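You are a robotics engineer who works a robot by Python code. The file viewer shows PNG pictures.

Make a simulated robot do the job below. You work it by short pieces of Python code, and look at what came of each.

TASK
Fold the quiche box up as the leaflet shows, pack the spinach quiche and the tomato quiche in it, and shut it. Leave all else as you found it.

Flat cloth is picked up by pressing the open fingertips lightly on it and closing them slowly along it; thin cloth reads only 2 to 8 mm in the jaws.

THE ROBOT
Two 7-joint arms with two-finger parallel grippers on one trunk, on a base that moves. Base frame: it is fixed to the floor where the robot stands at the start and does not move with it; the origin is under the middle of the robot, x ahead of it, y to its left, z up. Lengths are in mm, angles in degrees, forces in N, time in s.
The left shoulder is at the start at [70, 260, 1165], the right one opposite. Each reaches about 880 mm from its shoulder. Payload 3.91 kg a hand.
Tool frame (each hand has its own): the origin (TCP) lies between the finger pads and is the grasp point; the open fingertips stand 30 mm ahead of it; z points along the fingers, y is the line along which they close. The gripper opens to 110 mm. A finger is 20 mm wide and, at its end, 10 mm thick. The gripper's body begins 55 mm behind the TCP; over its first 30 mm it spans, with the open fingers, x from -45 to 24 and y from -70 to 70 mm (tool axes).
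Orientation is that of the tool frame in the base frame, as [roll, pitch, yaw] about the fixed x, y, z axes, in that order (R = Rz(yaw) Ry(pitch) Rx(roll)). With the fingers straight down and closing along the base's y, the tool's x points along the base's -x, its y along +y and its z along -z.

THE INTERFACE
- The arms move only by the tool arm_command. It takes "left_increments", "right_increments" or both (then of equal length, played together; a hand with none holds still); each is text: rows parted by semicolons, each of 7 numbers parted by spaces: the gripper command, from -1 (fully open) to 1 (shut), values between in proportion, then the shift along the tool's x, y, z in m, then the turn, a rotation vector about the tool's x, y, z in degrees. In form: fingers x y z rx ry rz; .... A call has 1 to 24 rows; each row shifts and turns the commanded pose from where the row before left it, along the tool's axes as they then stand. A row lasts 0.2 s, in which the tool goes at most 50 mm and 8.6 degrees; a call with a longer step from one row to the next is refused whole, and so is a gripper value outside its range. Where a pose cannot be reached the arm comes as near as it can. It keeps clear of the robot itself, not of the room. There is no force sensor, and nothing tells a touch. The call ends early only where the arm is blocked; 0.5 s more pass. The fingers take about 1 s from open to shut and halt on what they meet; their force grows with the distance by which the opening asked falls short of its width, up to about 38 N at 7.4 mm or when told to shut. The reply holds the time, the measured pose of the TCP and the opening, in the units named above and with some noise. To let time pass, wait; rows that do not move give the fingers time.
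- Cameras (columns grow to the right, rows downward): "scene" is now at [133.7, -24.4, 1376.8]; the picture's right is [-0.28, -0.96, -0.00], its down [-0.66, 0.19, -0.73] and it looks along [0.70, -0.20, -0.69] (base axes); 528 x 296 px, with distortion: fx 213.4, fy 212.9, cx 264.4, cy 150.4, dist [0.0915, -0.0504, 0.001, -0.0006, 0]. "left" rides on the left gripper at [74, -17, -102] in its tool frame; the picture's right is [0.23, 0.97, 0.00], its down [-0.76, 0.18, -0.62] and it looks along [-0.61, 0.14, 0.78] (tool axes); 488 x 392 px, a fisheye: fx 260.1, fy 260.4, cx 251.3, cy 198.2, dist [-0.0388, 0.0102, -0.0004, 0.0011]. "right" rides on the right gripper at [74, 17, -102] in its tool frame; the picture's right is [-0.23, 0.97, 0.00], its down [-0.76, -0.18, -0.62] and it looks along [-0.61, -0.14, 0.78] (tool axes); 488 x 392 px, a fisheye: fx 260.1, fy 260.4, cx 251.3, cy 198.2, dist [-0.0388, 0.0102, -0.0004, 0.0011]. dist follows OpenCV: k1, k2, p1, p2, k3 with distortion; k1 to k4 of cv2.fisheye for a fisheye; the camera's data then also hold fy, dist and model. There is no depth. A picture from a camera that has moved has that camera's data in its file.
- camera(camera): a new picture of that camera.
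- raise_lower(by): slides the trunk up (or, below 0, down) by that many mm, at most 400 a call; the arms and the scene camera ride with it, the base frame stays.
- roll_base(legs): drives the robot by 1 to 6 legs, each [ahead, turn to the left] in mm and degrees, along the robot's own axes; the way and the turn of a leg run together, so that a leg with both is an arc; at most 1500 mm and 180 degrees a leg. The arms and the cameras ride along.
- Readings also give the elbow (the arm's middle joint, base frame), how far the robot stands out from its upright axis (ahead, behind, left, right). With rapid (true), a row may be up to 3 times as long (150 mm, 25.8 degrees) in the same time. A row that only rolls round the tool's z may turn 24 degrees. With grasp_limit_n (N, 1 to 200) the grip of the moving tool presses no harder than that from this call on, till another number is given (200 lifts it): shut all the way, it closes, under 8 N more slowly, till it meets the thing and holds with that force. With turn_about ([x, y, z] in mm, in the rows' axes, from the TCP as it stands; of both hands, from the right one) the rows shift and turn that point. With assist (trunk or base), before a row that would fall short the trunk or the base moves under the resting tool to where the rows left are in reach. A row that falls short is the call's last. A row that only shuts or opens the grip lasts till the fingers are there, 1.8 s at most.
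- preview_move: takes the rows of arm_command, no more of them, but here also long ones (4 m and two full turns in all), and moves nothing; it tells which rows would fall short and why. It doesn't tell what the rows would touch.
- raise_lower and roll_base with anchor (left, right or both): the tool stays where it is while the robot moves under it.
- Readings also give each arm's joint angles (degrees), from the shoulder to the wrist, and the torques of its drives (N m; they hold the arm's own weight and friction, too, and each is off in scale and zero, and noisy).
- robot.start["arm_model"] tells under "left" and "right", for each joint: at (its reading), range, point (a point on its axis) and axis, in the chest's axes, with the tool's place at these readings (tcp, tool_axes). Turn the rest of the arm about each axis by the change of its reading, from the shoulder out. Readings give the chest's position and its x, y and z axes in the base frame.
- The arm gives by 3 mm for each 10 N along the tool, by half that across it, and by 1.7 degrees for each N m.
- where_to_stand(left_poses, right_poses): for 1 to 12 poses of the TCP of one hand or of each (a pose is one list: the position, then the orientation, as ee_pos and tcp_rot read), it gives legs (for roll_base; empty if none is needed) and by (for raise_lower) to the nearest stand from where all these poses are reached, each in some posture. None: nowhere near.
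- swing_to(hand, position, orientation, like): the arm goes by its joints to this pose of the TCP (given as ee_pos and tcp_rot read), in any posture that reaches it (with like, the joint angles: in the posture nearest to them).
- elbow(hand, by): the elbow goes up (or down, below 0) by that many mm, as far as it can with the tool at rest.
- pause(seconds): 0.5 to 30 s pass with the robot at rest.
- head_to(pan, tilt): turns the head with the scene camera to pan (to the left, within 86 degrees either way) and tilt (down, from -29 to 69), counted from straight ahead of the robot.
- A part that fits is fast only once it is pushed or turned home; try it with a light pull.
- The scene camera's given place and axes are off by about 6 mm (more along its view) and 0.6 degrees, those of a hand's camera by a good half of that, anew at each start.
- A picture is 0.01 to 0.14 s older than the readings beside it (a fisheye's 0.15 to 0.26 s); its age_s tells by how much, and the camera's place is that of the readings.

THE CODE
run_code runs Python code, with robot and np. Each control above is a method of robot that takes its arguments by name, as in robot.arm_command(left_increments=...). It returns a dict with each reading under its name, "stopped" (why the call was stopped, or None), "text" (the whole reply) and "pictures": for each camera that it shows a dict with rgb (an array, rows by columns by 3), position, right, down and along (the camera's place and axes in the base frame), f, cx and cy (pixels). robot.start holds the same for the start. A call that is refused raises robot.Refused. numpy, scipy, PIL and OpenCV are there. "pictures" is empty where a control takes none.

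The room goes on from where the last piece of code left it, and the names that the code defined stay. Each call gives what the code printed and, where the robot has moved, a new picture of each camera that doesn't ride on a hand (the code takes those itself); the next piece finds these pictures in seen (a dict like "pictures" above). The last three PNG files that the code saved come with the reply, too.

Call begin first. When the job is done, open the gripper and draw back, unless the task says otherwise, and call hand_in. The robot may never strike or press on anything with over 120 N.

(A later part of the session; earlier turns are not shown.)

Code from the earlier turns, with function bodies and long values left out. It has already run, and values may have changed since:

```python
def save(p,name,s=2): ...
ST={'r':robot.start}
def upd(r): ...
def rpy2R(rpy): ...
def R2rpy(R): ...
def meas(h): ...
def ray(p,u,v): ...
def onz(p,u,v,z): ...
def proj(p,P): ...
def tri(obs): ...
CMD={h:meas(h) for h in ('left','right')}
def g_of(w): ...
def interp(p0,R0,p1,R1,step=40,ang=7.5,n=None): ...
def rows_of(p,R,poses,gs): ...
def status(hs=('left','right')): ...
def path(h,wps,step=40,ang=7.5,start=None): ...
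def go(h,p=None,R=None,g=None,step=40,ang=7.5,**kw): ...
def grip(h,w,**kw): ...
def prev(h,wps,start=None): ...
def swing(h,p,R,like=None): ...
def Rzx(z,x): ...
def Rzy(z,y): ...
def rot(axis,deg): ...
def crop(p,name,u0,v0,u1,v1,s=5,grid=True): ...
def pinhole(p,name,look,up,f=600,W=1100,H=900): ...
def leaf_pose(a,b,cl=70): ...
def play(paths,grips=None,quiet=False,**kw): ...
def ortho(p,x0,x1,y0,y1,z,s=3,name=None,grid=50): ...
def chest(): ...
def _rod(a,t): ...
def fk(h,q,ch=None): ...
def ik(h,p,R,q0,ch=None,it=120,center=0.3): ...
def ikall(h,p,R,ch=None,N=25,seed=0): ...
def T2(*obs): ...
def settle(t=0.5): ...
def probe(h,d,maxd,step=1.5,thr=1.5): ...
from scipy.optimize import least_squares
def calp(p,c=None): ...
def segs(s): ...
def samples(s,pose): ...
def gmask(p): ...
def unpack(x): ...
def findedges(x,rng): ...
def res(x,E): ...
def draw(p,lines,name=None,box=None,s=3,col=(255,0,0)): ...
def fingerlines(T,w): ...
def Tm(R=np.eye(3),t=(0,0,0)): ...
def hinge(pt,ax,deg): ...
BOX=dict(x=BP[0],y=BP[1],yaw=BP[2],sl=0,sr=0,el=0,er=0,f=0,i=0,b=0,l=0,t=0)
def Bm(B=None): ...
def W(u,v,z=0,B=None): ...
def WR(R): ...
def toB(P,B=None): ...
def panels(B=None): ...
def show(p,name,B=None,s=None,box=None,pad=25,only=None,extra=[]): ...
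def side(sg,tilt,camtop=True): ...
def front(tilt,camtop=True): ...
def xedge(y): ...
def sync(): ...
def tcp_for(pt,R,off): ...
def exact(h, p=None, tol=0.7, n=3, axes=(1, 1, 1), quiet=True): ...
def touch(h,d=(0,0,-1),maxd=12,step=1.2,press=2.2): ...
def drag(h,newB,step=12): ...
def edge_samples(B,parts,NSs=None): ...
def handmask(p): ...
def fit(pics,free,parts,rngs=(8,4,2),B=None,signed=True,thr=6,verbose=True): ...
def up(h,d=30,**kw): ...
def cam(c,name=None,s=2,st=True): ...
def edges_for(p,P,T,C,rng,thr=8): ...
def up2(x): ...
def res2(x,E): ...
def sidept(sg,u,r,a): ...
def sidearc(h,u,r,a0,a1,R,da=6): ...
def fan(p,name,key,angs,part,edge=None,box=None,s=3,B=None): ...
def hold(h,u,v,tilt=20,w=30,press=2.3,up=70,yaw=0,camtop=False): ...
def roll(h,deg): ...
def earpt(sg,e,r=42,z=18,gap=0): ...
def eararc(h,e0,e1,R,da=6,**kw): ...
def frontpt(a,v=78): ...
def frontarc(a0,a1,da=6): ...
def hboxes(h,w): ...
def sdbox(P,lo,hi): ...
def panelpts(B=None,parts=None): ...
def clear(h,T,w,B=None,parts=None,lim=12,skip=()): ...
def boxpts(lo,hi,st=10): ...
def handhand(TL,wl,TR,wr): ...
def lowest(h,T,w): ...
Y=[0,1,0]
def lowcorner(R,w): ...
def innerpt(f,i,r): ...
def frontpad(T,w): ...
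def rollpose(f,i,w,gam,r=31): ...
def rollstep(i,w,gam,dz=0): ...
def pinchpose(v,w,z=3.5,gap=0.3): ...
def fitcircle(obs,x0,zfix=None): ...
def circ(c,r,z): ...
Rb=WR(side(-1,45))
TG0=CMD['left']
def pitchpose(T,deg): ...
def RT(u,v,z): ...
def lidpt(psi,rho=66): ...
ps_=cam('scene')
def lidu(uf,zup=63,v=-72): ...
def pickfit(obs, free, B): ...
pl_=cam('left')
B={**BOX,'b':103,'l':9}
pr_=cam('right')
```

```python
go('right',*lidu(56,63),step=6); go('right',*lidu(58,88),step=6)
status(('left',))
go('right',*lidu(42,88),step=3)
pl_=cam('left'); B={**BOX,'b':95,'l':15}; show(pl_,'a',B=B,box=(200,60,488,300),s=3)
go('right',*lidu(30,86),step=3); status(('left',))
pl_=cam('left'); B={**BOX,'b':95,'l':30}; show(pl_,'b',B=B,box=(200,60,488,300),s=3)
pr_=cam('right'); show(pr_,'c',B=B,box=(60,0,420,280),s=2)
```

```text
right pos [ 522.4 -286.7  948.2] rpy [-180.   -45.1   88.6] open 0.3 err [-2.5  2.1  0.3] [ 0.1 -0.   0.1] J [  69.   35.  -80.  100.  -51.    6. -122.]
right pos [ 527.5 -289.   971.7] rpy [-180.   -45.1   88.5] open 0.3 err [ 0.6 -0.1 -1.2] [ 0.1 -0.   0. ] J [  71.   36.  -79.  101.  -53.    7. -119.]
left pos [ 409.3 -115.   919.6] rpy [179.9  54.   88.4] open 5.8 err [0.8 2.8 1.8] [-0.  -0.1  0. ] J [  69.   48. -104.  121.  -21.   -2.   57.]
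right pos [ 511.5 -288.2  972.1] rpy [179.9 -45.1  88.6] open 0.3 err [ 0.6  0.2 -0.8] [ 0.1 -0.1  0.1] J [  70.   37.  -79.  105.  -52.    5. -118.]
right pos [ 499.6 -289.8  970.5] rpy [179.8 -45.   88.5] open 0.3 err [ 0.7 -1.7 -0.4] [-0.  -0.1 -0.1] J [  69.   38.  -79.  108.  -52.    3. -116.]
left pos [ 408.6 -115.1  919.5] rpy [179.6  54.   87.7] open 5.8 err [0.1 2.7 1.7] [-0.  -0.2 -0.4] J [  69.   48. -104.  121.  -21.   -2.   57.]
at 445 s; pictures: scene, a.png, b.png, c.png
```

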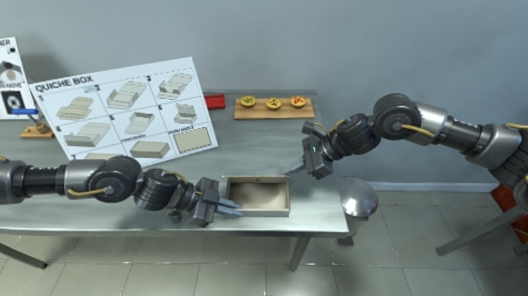

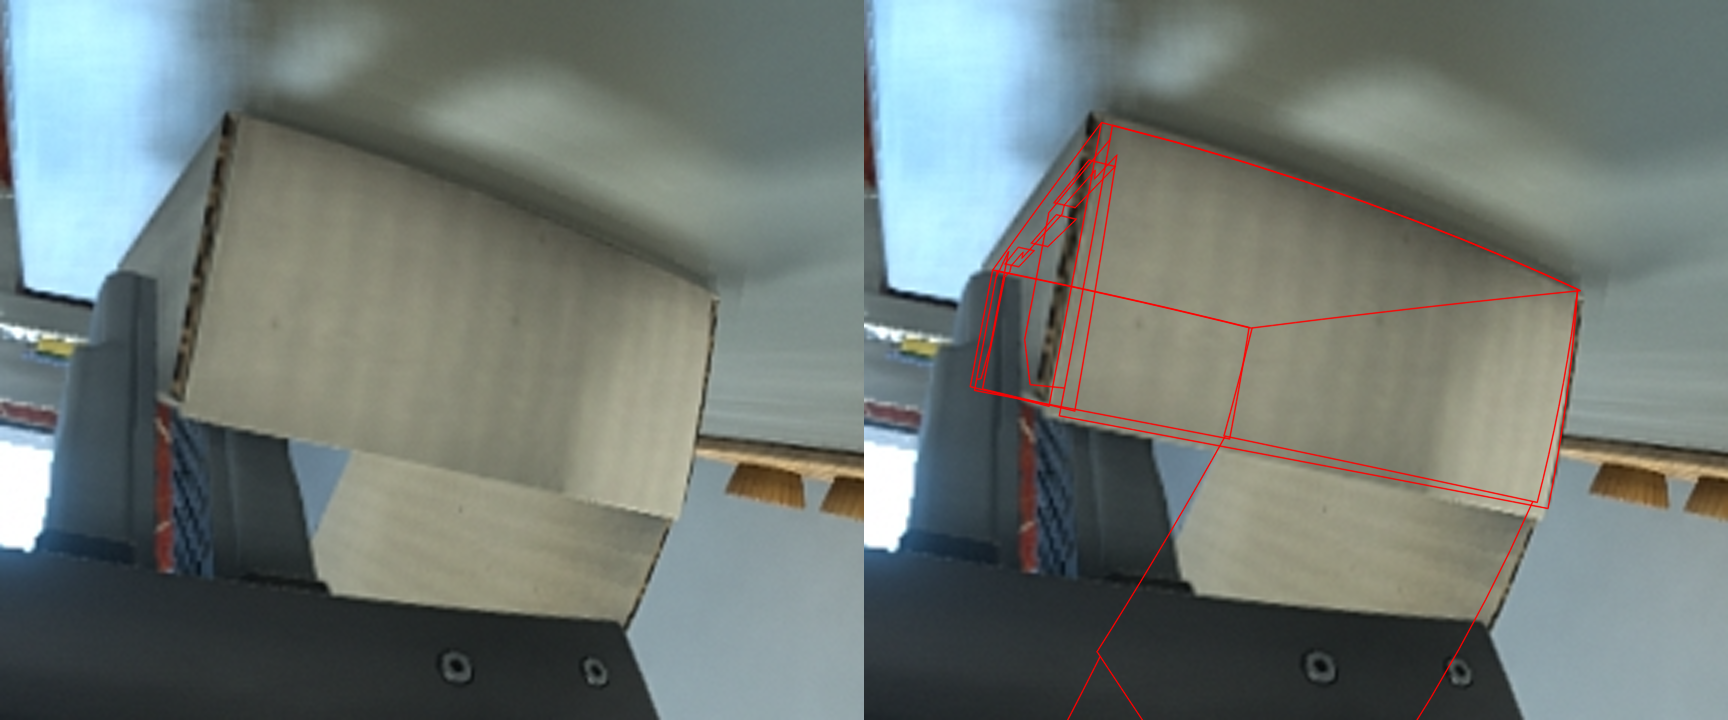

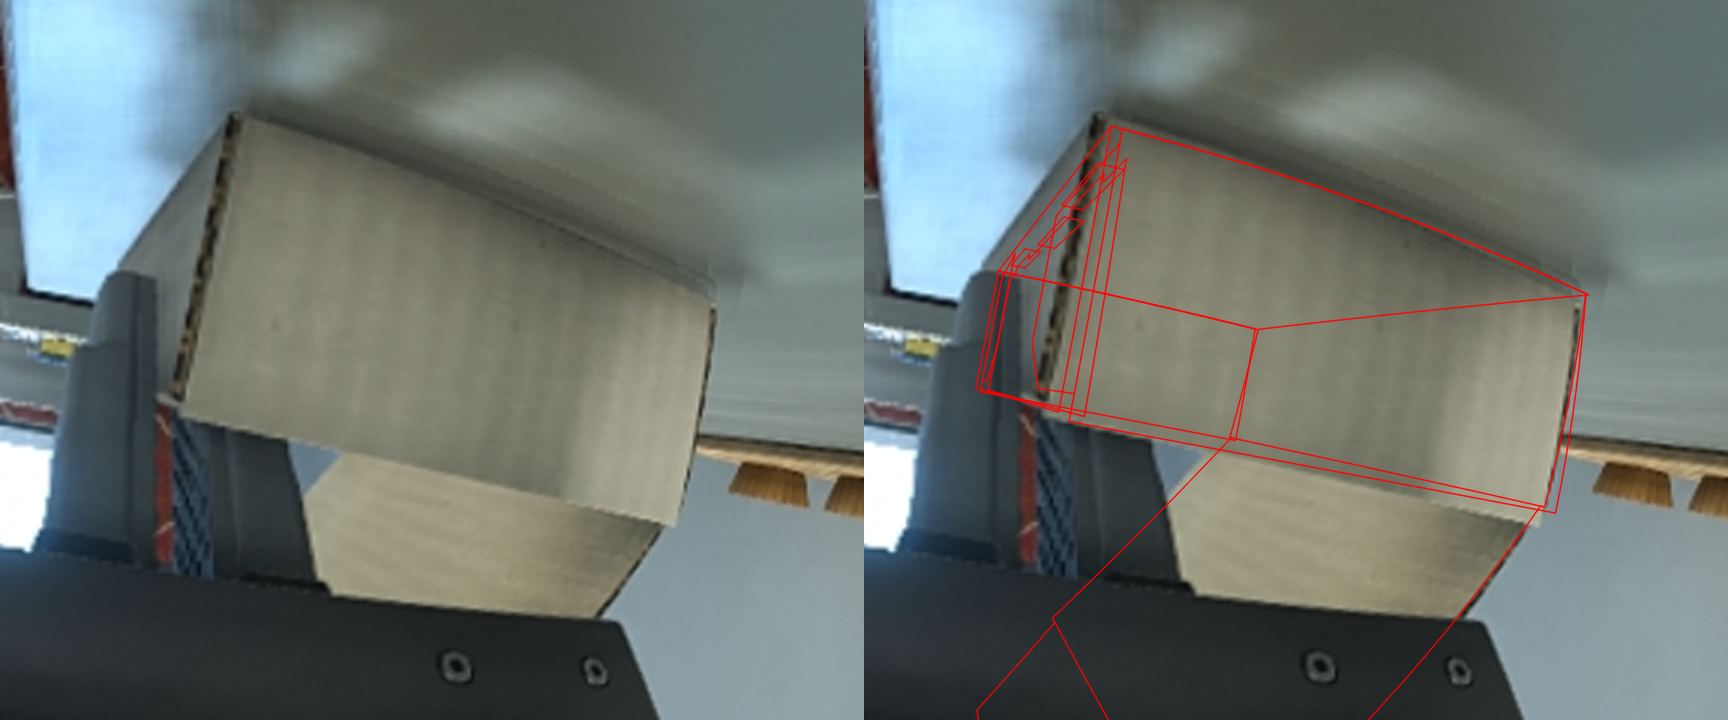

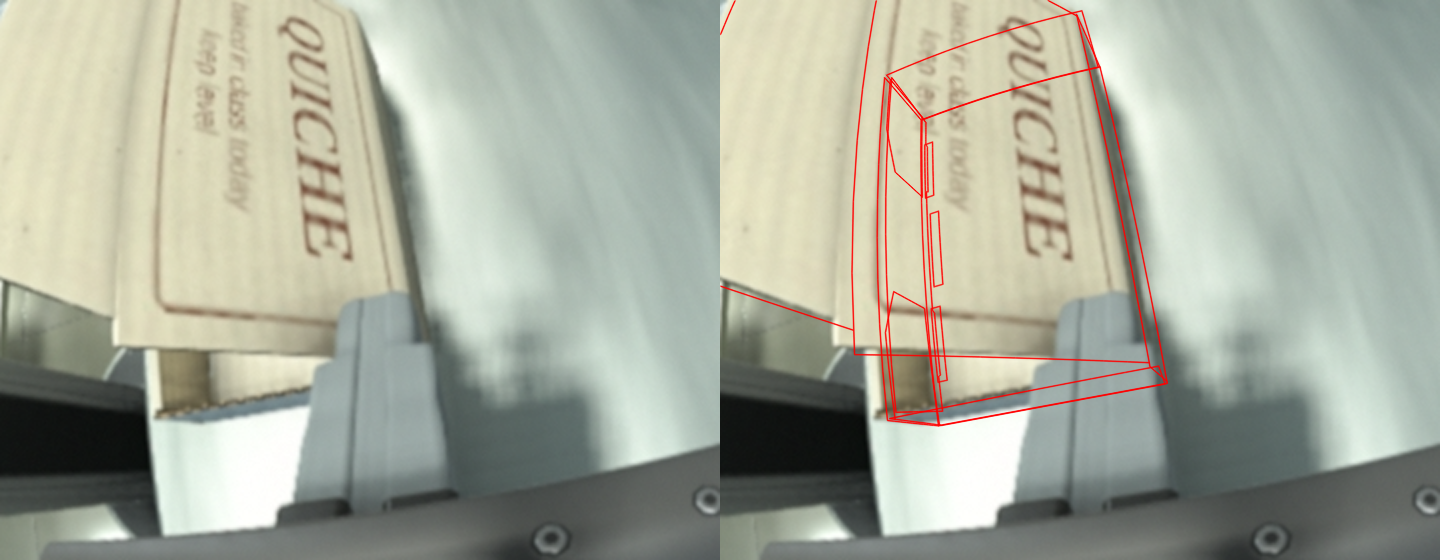

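```python
go('right',*lidu(60,80),step=5,quiet=True); go('right',*lidu(100,62),step=6,quiet=True); go('right',*lidu(125,55),step=8,quiet=True); go('right',*lidu(135,55,-120),step=12)
grip('left',30,quiet=True); settle(); up('left',60,quiet=True)
go('left',CMD['left'][0]+[70,40,20],WR(side(1,50,False)))
pl_=cam('left'); pr_=cam('right'); ps_=cam('scene'); BOX.update(b=57,l=0)
o=fit([pl_],['x','y','yaw','b','l','t'],['sl','b','l','t'],rngs=(8,5,3,2),signed=False); B={**BOX,**o}
show(pl_,'a',B=B,box=(100,0,488,300),s=2); show(pr_,'b',B=B,box=(0,0,420,280),s=2); show(ps_,'c',B=B)
```

```text
right pos [ 601.8 -337.9  940.1] rpy [-180.   -45.    88.5] open 0.3 err [-0.8  1.   0.2] [0. 0. 0.] J [  73.   33.  -83.   78.  -53.   20. -135.]
left pos [480.7 -76.6 996.9] rpy [-179.7   50.2   88.8] open 29.6 err [ 2.2  1.2 -0.9] [-0.2  0.2  0.1] J [  84.   50. -101.  117.  -32.   11.   67.]
fit {'x': 462.85, 'y': -186.84, 'yaw': -2.11, 'b': 67.33, 'l': -23.36, 't': 0.0} [31] med 0.21
at 457 s; pictures: scene, a.png, b.png, c.png
```

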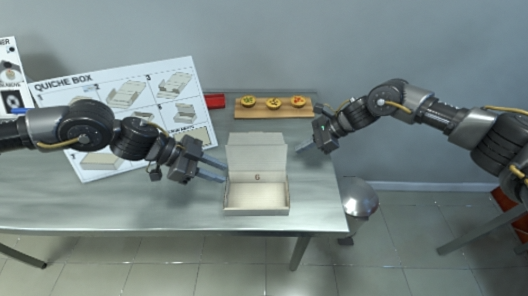

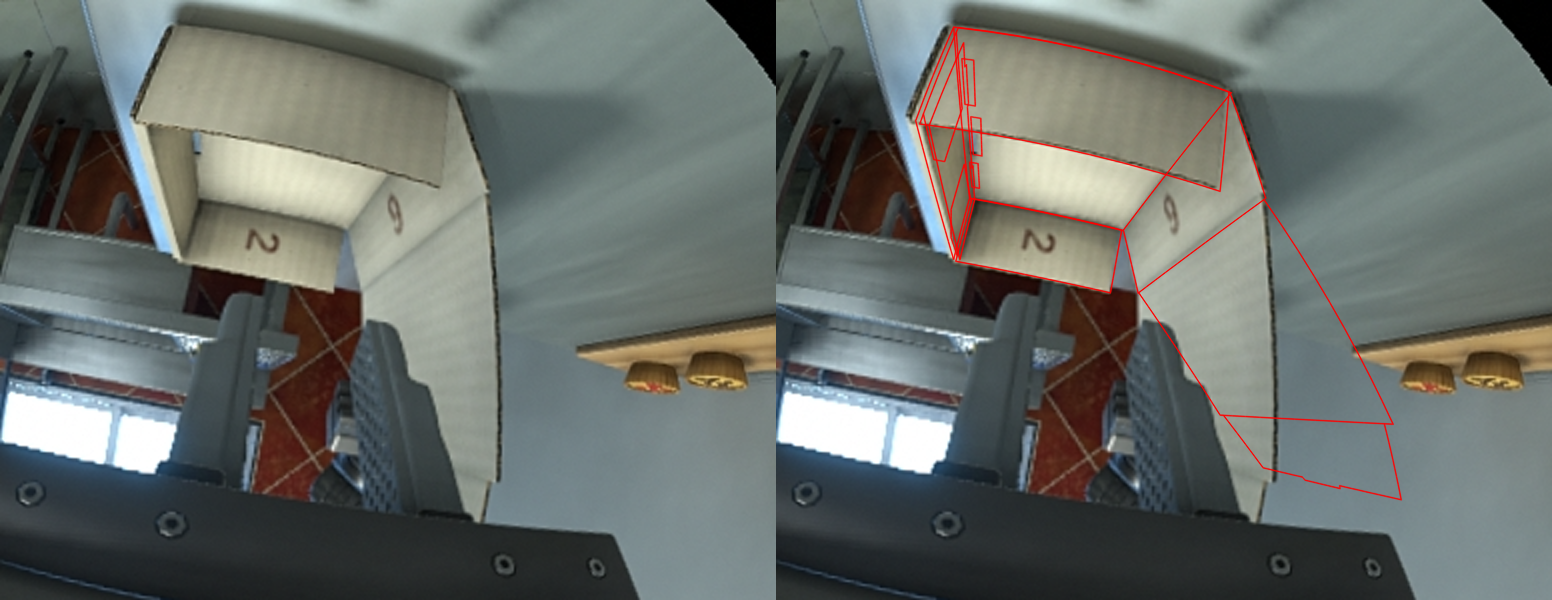

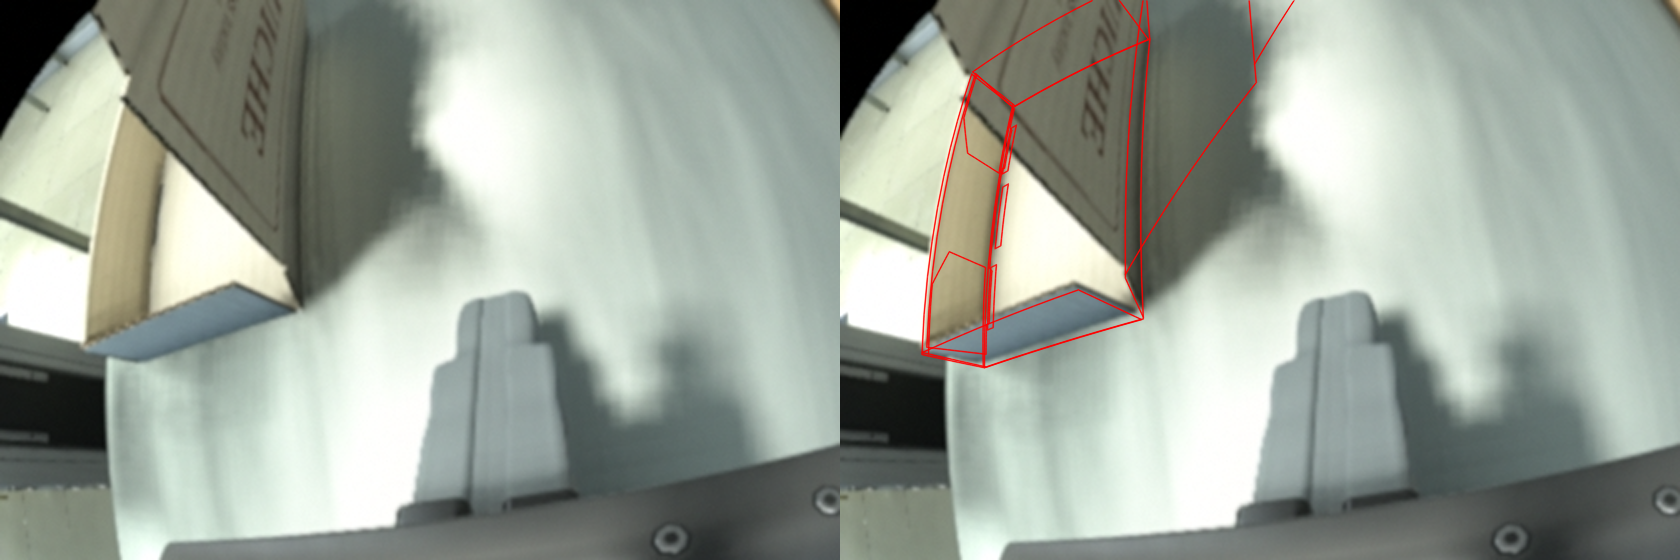

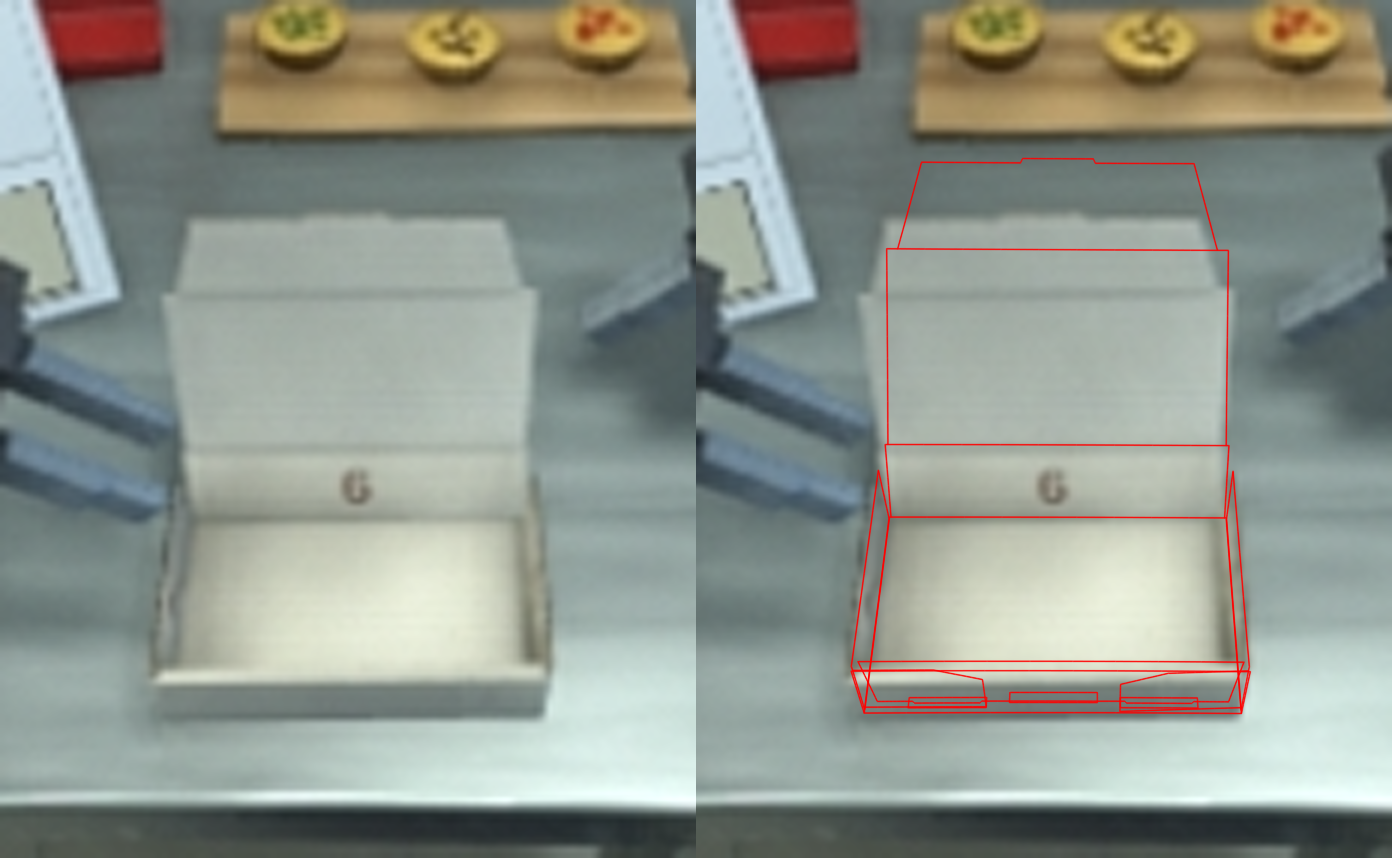

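```python
def PX(p,box,s): return lambda u,v,k,j:(p,box[0]+(u+.5)/s-.5,box[1]+(v+.5)/s-.5,k,j)
a=PX(pl_,(100,0),2); b=PX(pr_,(0,0),2)
oa=[a(489,193,'b',1),a(498,480,'l',1),a(454,88,'base',0),a(440,187,'sl',1),a(139,122,'sl',2),a(170,26,'base',1),a(362,292,'b',2),a(334,292,'sr',1),a(347,230,'base',3)]
ob=[b(122,97,'l',2),b(286,272,'b',2),b(301,309,'base',3),b(237,283,'sr',1),b(88,345,'sr',2)]
o1=pickfit(oa,['x','y','yaw','b','l'],BOX); o2=pickfit(ob,['x','y','b','l'],{**BOX,**o1}); 
BOX.update(o1); show(ps_,'c')
```

```text
{'x': 461.8, 'y': -185.5, 'yaw': -1.5, 'b': 66.5, 'l': 12.6} [-0.2  0.6  0.   0.5 -1.   0.1  0.2  0.2 -0.7 -0.1  1.1 -0.5  0.5 -0.1  0.1 -0.1 -0.  -0.4]
{'x': 462.1, 'y': -184.4, 'b': 66.9, 'l': 12.6} [-0.3 -0.6  0.  -1.3  0.8  1.5  0.6 -0.6 -3.   1.6]
at 457 s; pictures: c.png
```

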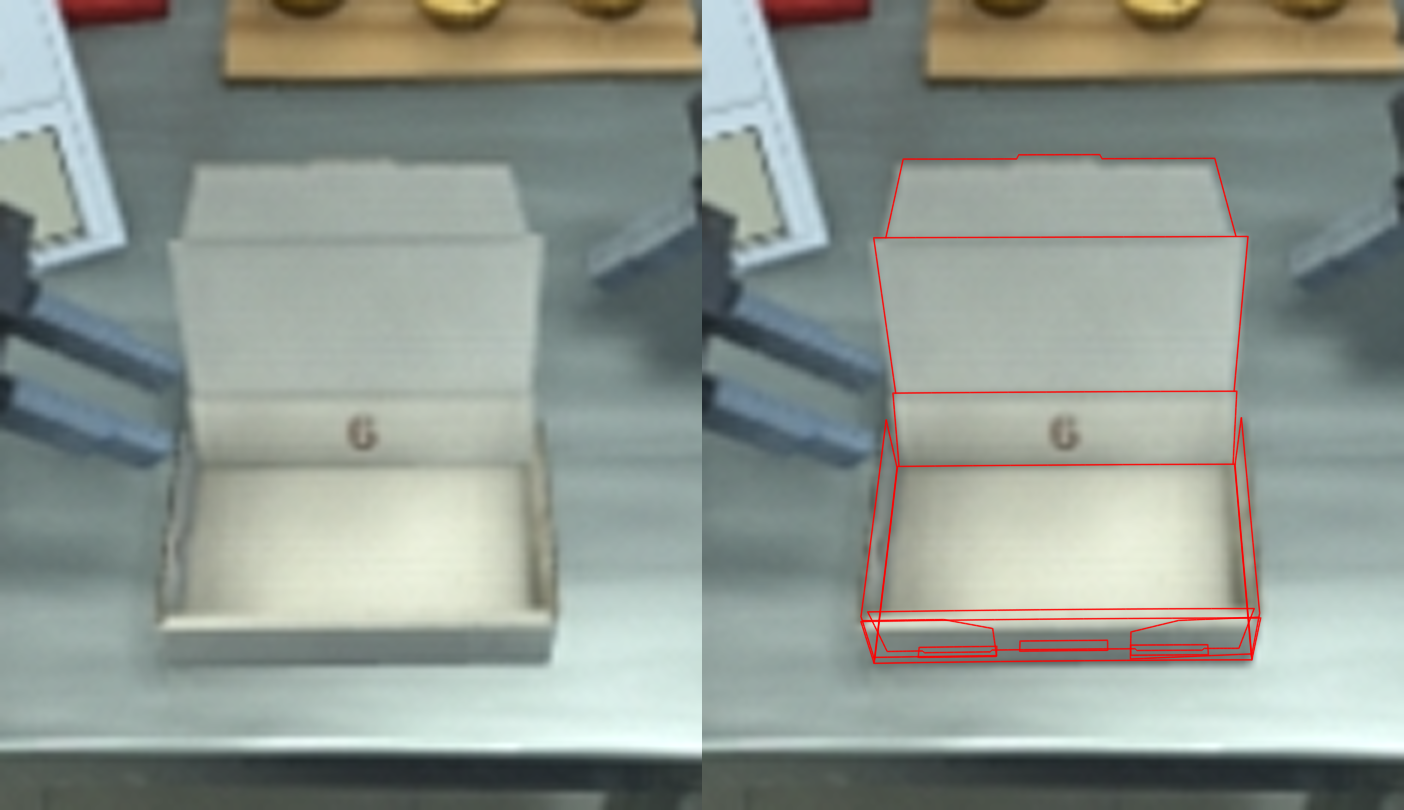

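```python
go('right',*RT(110,-170,110),quiet=True); go('right',None,WR(side(-1,10)),quiet=True); roll('right',180)
Rq=WR(side(1,0,False)); q=tcp_for(W(0,14,52),Rq,(0,0,30)); print(clear('left',(q,Rq),30,lim=10))
go('left',CMD['left'][0]+[-20,0,20],quiet=True); go('left',q+[0,0,15],Rq,quiet=True); go('left',q,step=8)
pl_=cam('left'); print(toB(pl_['position'])); show(pl_,'a',box=(230,0,440,130),s=5)
go('left',q+[-20,120,80],WR(side(1,15,False)),quiet=True)
Rq=WR(side(-1,0,False)); q=tcp_for(W(0,-18,52),Rq,(0,0,30))
go('right',q+[-10,-60,60],Rq,quiet=True); go('right',q+[0,0,15],quiet=True); go('right',q,step=8)
pr_=cam('right'); print(toB(pr_['position'])); show(pr_,'b',box=(50,0,260,130),s=5)
```

```text
right pos [ 565.5 -386.9  993.7] rpy [179.8  10.  -91.3] open 0.3 err [-1.1 -0.3 -1.2] [0.  0.2 0.2] J [  96.   27. -103.   93.  -71.   10.   66.]
[]
left pos [ 464.7 -170.7  950.7] rpy [-179.8    0.    88.7] open 29.6 err [ 2.5  0.8 -2. ] [0.  0.2 0.2] J [  98.    4. -111.  105.  -68.    2.  101.]
[-17.8  97.6 184.3]
right pos [ 460.8 -202.9  951.4] rpy [179.9   0.1 -91.4] open 0.3 err [-0.5  0.6 -1.4] [0.1 0.1 0.1] J [  99.   -3. -112.  100.  -66.    5.  101.]
[-17.6 -90.3 177. ]
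at 475 s; pictures: scene
```

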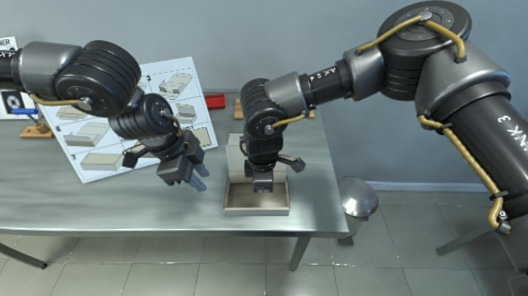

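```python
print(proj(pl_,[W(53,89.5,46),W(53,89.5,0)]),proj(pr_,[W(53,-89.5,46),W(53,-89.5,0)]))
show(pl_,'a',box=(330,20,450,130),s=7); show(pr_,'b',box=(40,20,160,130),s=7)
```

```text
[[371.8  79.3]
 [346.2  65.1]] [[123.1  69.3]
 [151.9  56.5]]
at 475 s; pictures: a.png, b.png
```

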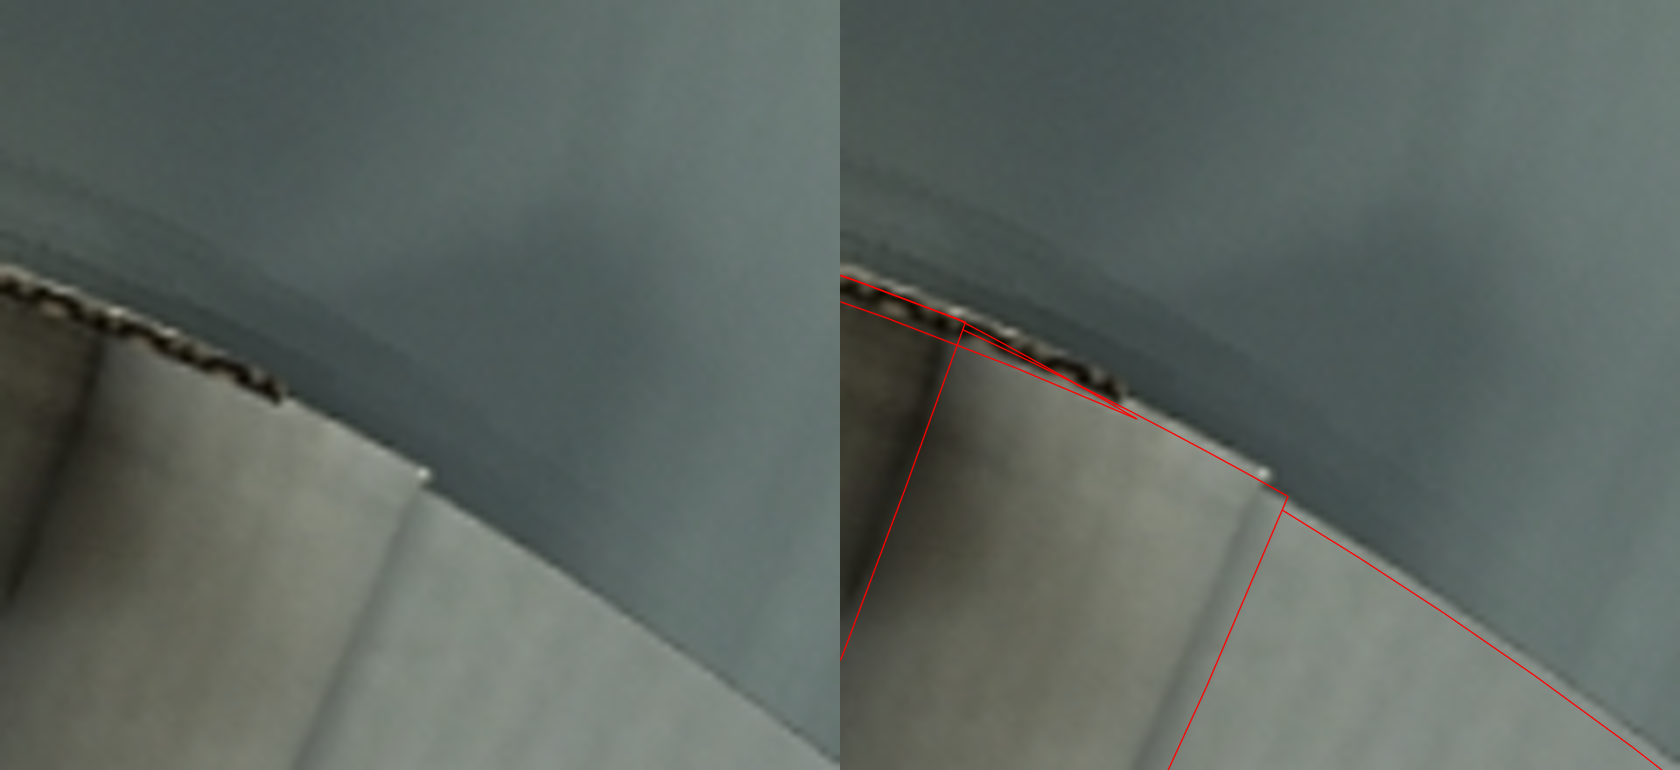

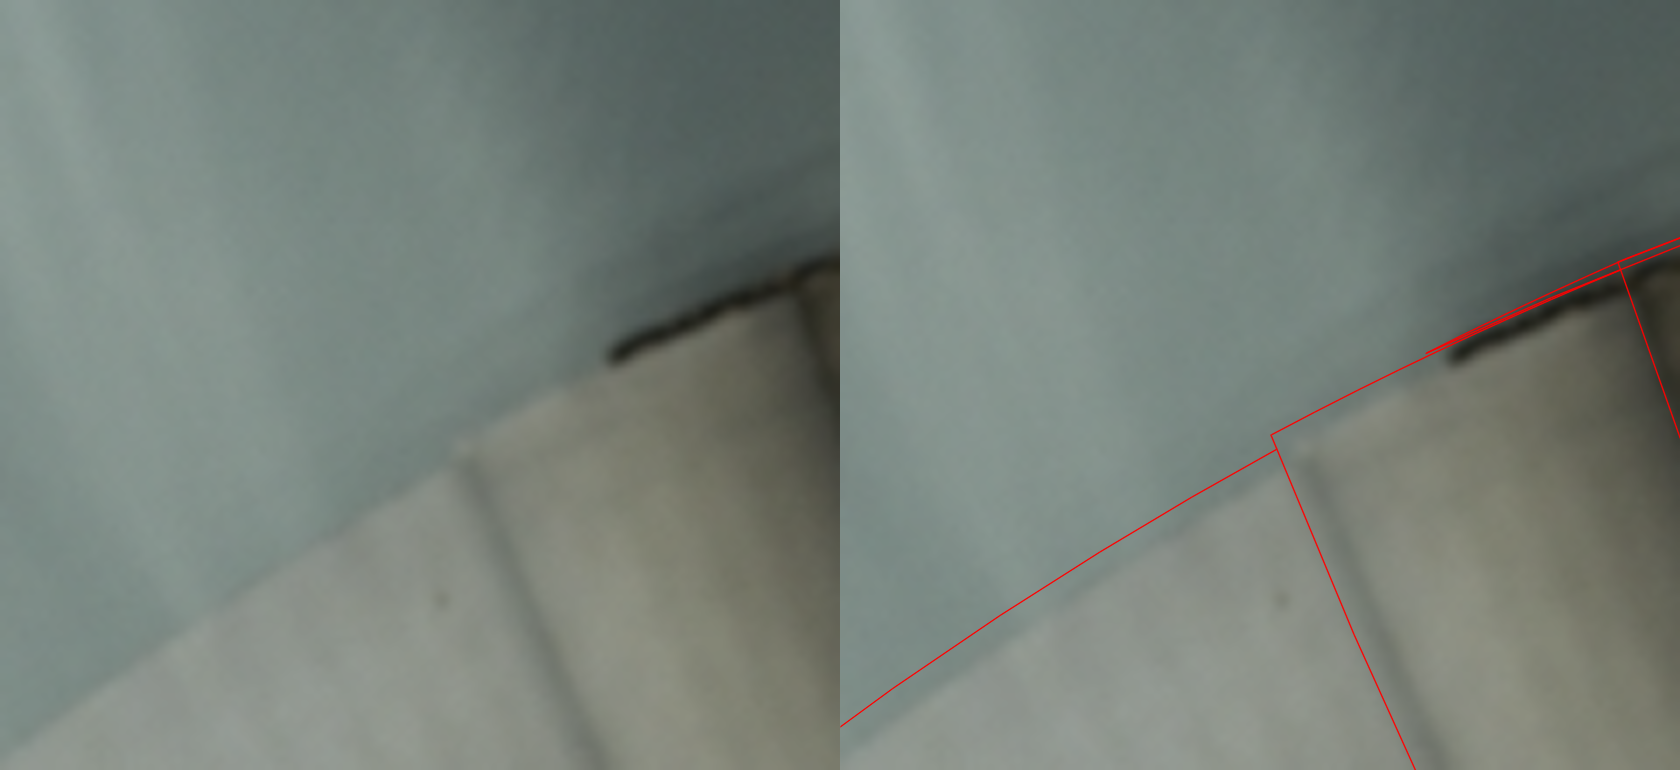

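```python
BOX.update(x=460.8,y=-185.2,yaw=-1.5,b=66.5,l=12.6,t=0)
def chain(b,l,t):
    p0=np.array([54,0.]); d=lambda a:np.array([np.cos(np.radians(a)),np.sin(np.radians(a))])
    p1=p0+45.5*d(b); p2=p1+100.9*d(b+l); p3=p2+46*d(b+l+t); return p0,p1,p2,p3
dv=lambda a:np.array([np.cos(np.radians(a)),np.sin(np.radians(a))])
p0,p1,p2,p3=chain(66.5,12.6,0); psi=79.1
Rlid=WR(rot(Y,90-psi)@side(1,72,False)); c=p1+64*dv(psi)
Tlid=(tcp_for(W(c[0],58,c[1]),Rlid,(0,0,30)),Rlid)
Rfl=WR(side(-1,30,False))
def flappose(a,r=33,v=-15):
    c=p2+r*dv(a)+0.75*dv(a-90); k=np.interp(a,[150,180],[10,6])
    return tcp_for(W(c[0]+k,v,c[1]),Rfl,(10,0,30)),Rfl
for a in (70,79,100,130,160,176):
    B={**BOX,'t':max(0,a-psi)}; T=flappose(a); print(a,clear('right',T,0,B,lim=8),clear('left',Tlid,2,B,lim=8,parts=['t','b','sl']),handhand(Tlid,2,T,0), ik('right',*T,ST['r']['right_joint angles'])[2].round())
q=ik('left',*Tlid,ST['r']['left_joint angles']); print(q, lowest('left',Tlid,20))
up('right',30,quiet=True); go('right',CMD['right'][0]+[-20,-160,50],quiet=True)
go('right',flappose(60)[0]+[0,-130,15],Rfl); 
go('left',Tlid[0]+[0,50,10],Rlid,g=g_of(36))
pl_=cam('left'); show(pl_,'a',box=(60,40,420,300),s=2)
```

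```text
70 [('t', 'tip+', 2.5)] [] (87.3, 'tip+', 'tip+') 31.0
79 [('t', 'tip+', -2.5), ('t', 'tip-', 7.5)] [] (87.7, 'tip+', 'tip+') 31.0
100 [('t', 'tip+', 0.5)] [] (86.2, 'tip-', 'tip+') 31.0
130 [('t', 'tip+', 1.8), ('t', 'tip-', 7.8)] [] (80.2, 'tip-', 'tip+') 32.0
160 [('t', 'tip+', 1.1), ('t', 'tip-', 3.0)] [] (70.4, 'tip-', 'tip-') 32.0
176 [('t', 'tip+', -0.2), ('t', 'tip-', 0.5)] [] (64.8, 'tip-', 'tip-') 32.0
(array([ 59.2,  42.9, -72.9,  92. , -36.6,  32.7,  58.9]), np.float64(1.5921718111501372e-07), np.float64(47.434005425844965), array([ 364.7,  289.6, 1115.9])) {'tip+': 92.2, 'tip-': 97.9, 'fin+': 100.4, 'fin-': 107.0, 'body': 95.5, 'body2': 99.0, 'wrist': 97.5, 'cam': 44.9}
right pos [ 578.2 -339.1 1083.6] rpy [-179.8   30.1  -91.5] open 0.3 err [-0.4  0.5 -2.1] [ 0.1 -0.2 -0.1] J [ 105.   32. -104.   95.  -54.   24.   71.]
left pos [550.7 -48.9 993.1] rpy [-147.6   69.   119.5] open 35.7 err [ 1.7  2.  -1.3] [-0.   0.2  0.4] J [ 72.  50. -96.  92. -18.  42.  66.]
at 482 s; pictures: scene, a.png
```

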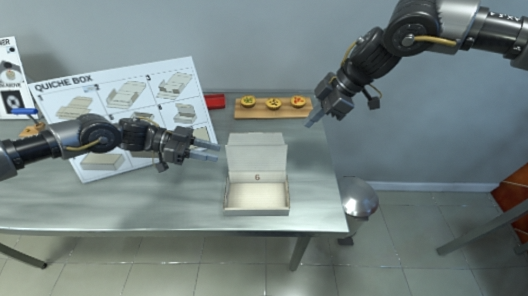

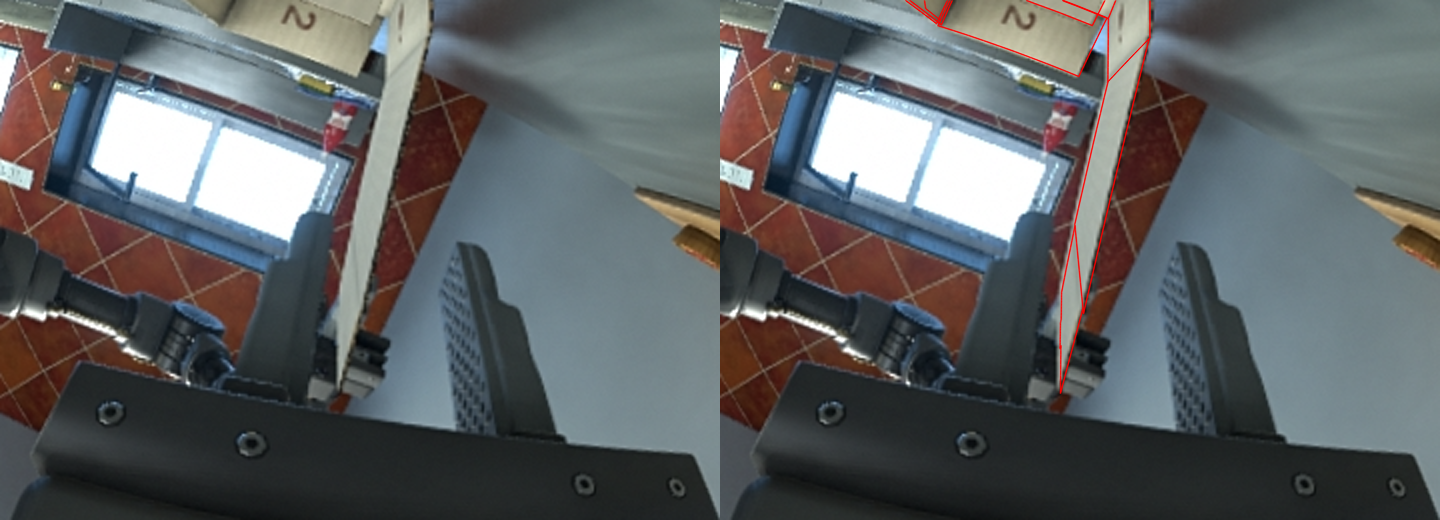

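```python
go('left',*Tlid,step=10,quiet=True); exact('left',Tlid[0],quiet=False)
grip('left',8,quiet=True); grip('left',None,grasp_limit_n=28); settle()
go('right',*flappose(60),step=20)
play({'right':[flappose(a) for a in range(66,140,7)]})
ps_=cam('scene'); show(ps_,'b',B={**BOX,'t':136-psi})
play({'right':[flappose(a) for a in list(range(143,172,7))+[175]]}); status(('left',))
ps_=cam('scene'); pr_=cam('right'); show(pr_,'a',B={**BOX,'t':175-psi},box=(60,0,420,280),s=2); show(ps_,'c',B={**BOX,'t':175-psi})
```

```text
exact left [1.1 0.6 0.4]
left pos [ 549.5 -100.9  985.1] rpy [-147.3   68.9  119.6] open 0.9 err [ 3.4  0.7 -0.2] [-0.   0.3  0.2] J [ 71.  44. -96.  94. -16.  36.  69.]
right pos [ 576.2 -208.3 1069.5] rpy [-179.9   29.9  -91.5] open 0.3 err [-2.4  1.3 -1.2] [-0.1 -0.1 -0. ] J [ 101.   15. -101.   89.  -52.   18.   80.]
right pos [ 537.1 -208.7 1066.9] rpy [-179.8   29.9  -91.5] open 0.3 err [-1.1 -0.1  0.9] [-0.1 -0.2 -0.1] J [100.  18. -99.  99. -52.  12.  86.]
right pos [ 524.8 -208.5 1047.6] rpy [-179.8   29.9  -91.5] open 0.3 err [-0.5 -0.3  1.4] [-0.1 -0.2 -0.1] J [  98.   18. -100.  102.  -51.    9.   86.]
left pos [ 547.4 -100.3  983.9] rpy [-147.9   69.   118.5] open 0.9 err [ 1.3  1.3 -1.4] [ 0.   0.1 -0.4] J [ 71.  44. -97.  93. -16.  36.  68.]
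at 495 s; pictures: scene, b.png, a.png, c.png
```

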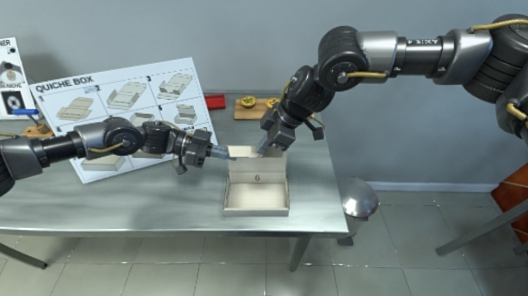

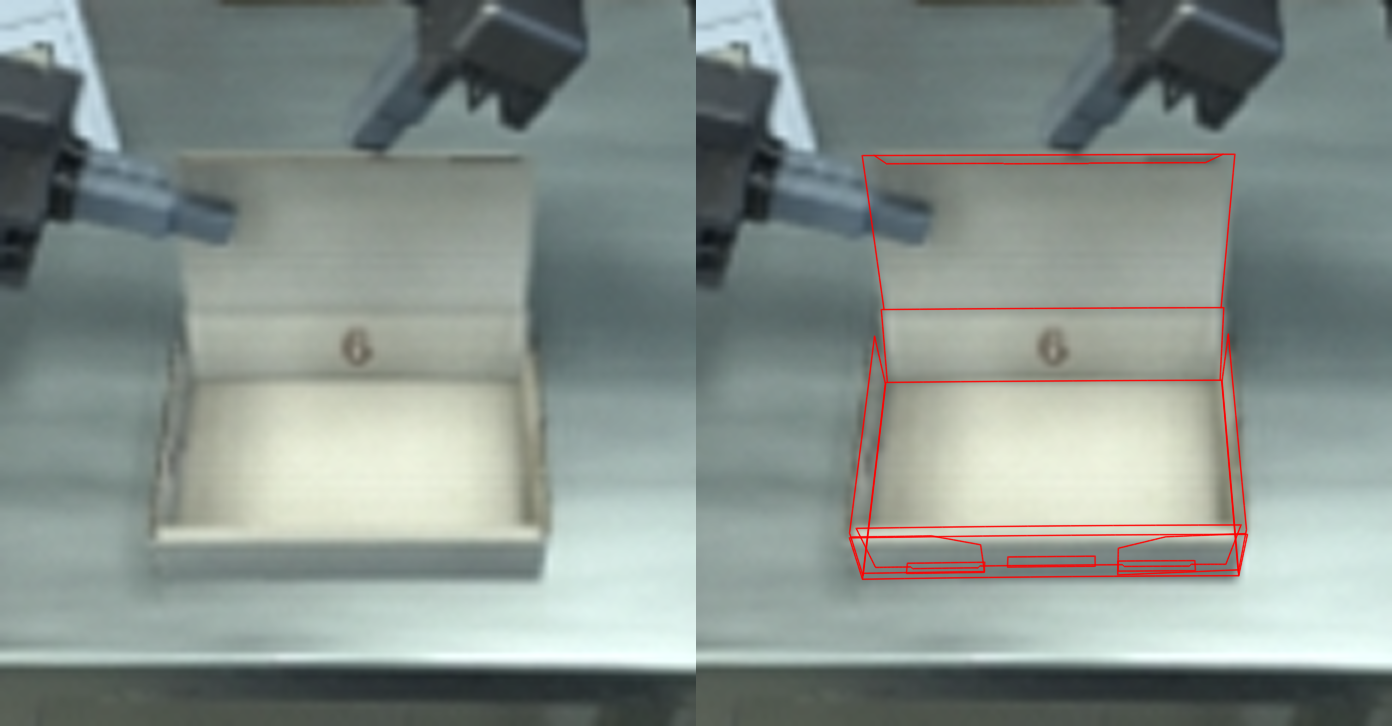

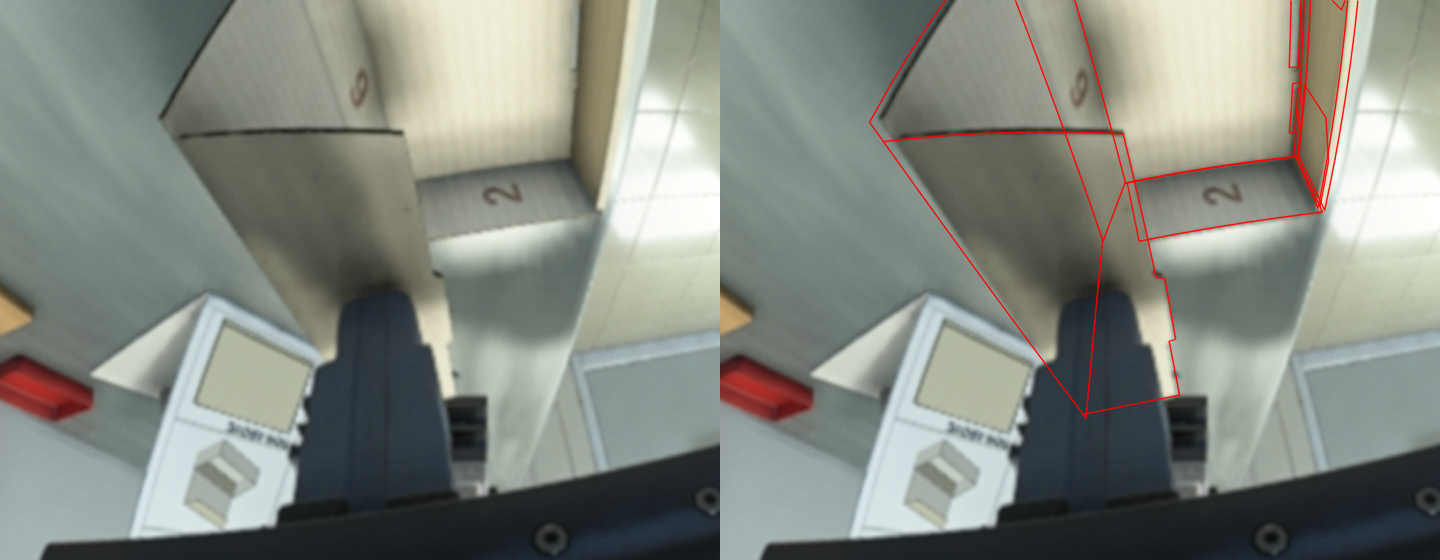

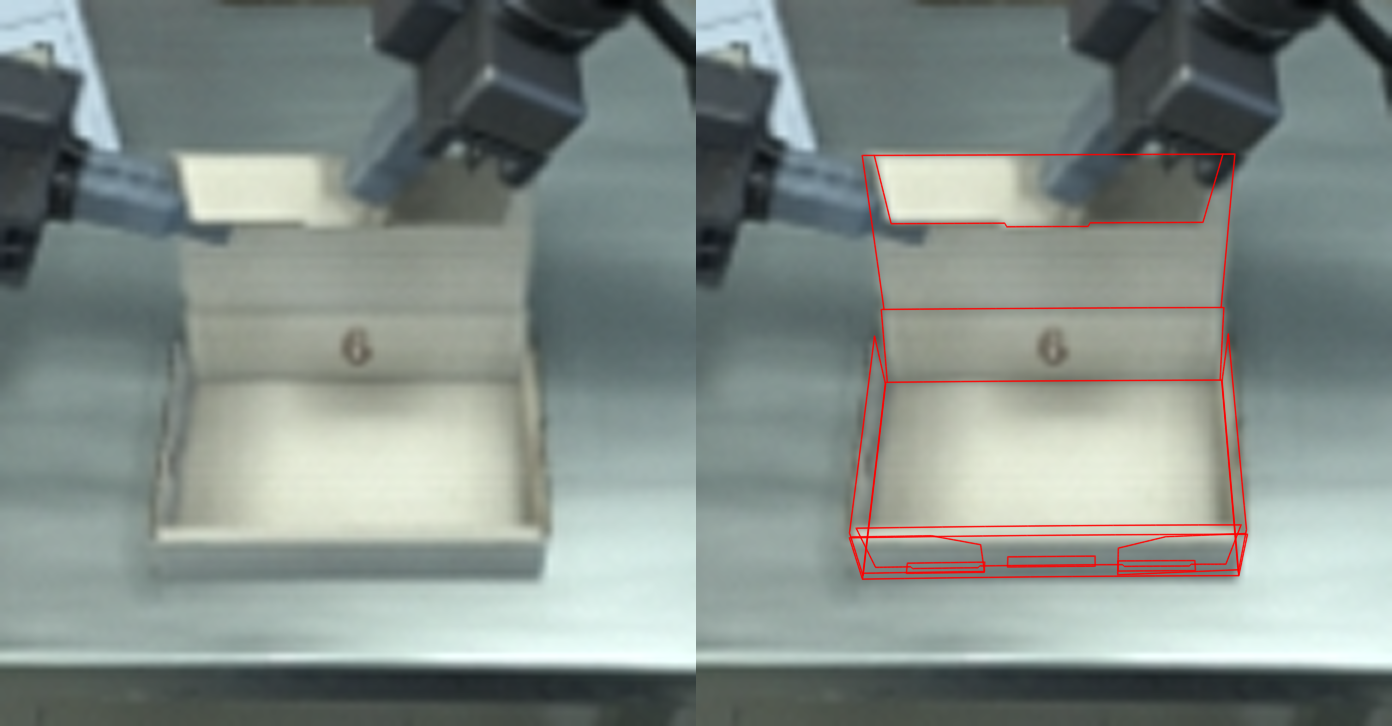

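```python
play({'right':[flappose(a) for a in range(168,110,-8)]},quiet=True); go('right',CMD['right'][0]+[10,-130,30],quiet=True)
grip('left',36,quiet=True); settle(); go('left',Tlid[0]+[0,55,12],step=12,quiet=True)
go('left',CMD['left'][0]+[-50,0,50],WR(side(1,60,False)))
pl_=cam('left'); pr_=cam('right'); BOX['t']=68
show(pl_,'a',box=(100,0,488,300),s=2); show(pr_,'b',box=(0,0,420,300),s=2)
```

```text
left pos [ 501.9  -45.  1046.3] rpy [-180.    59.8   88.5] open 36.3 err [ 2.9  0.9 -0.1] [ 0.2 -0.  -0. ] J [ 85.  57. -99. 114. -27.  24.  65.]
at 504 s; pictures: scene, a.png, b.png
```

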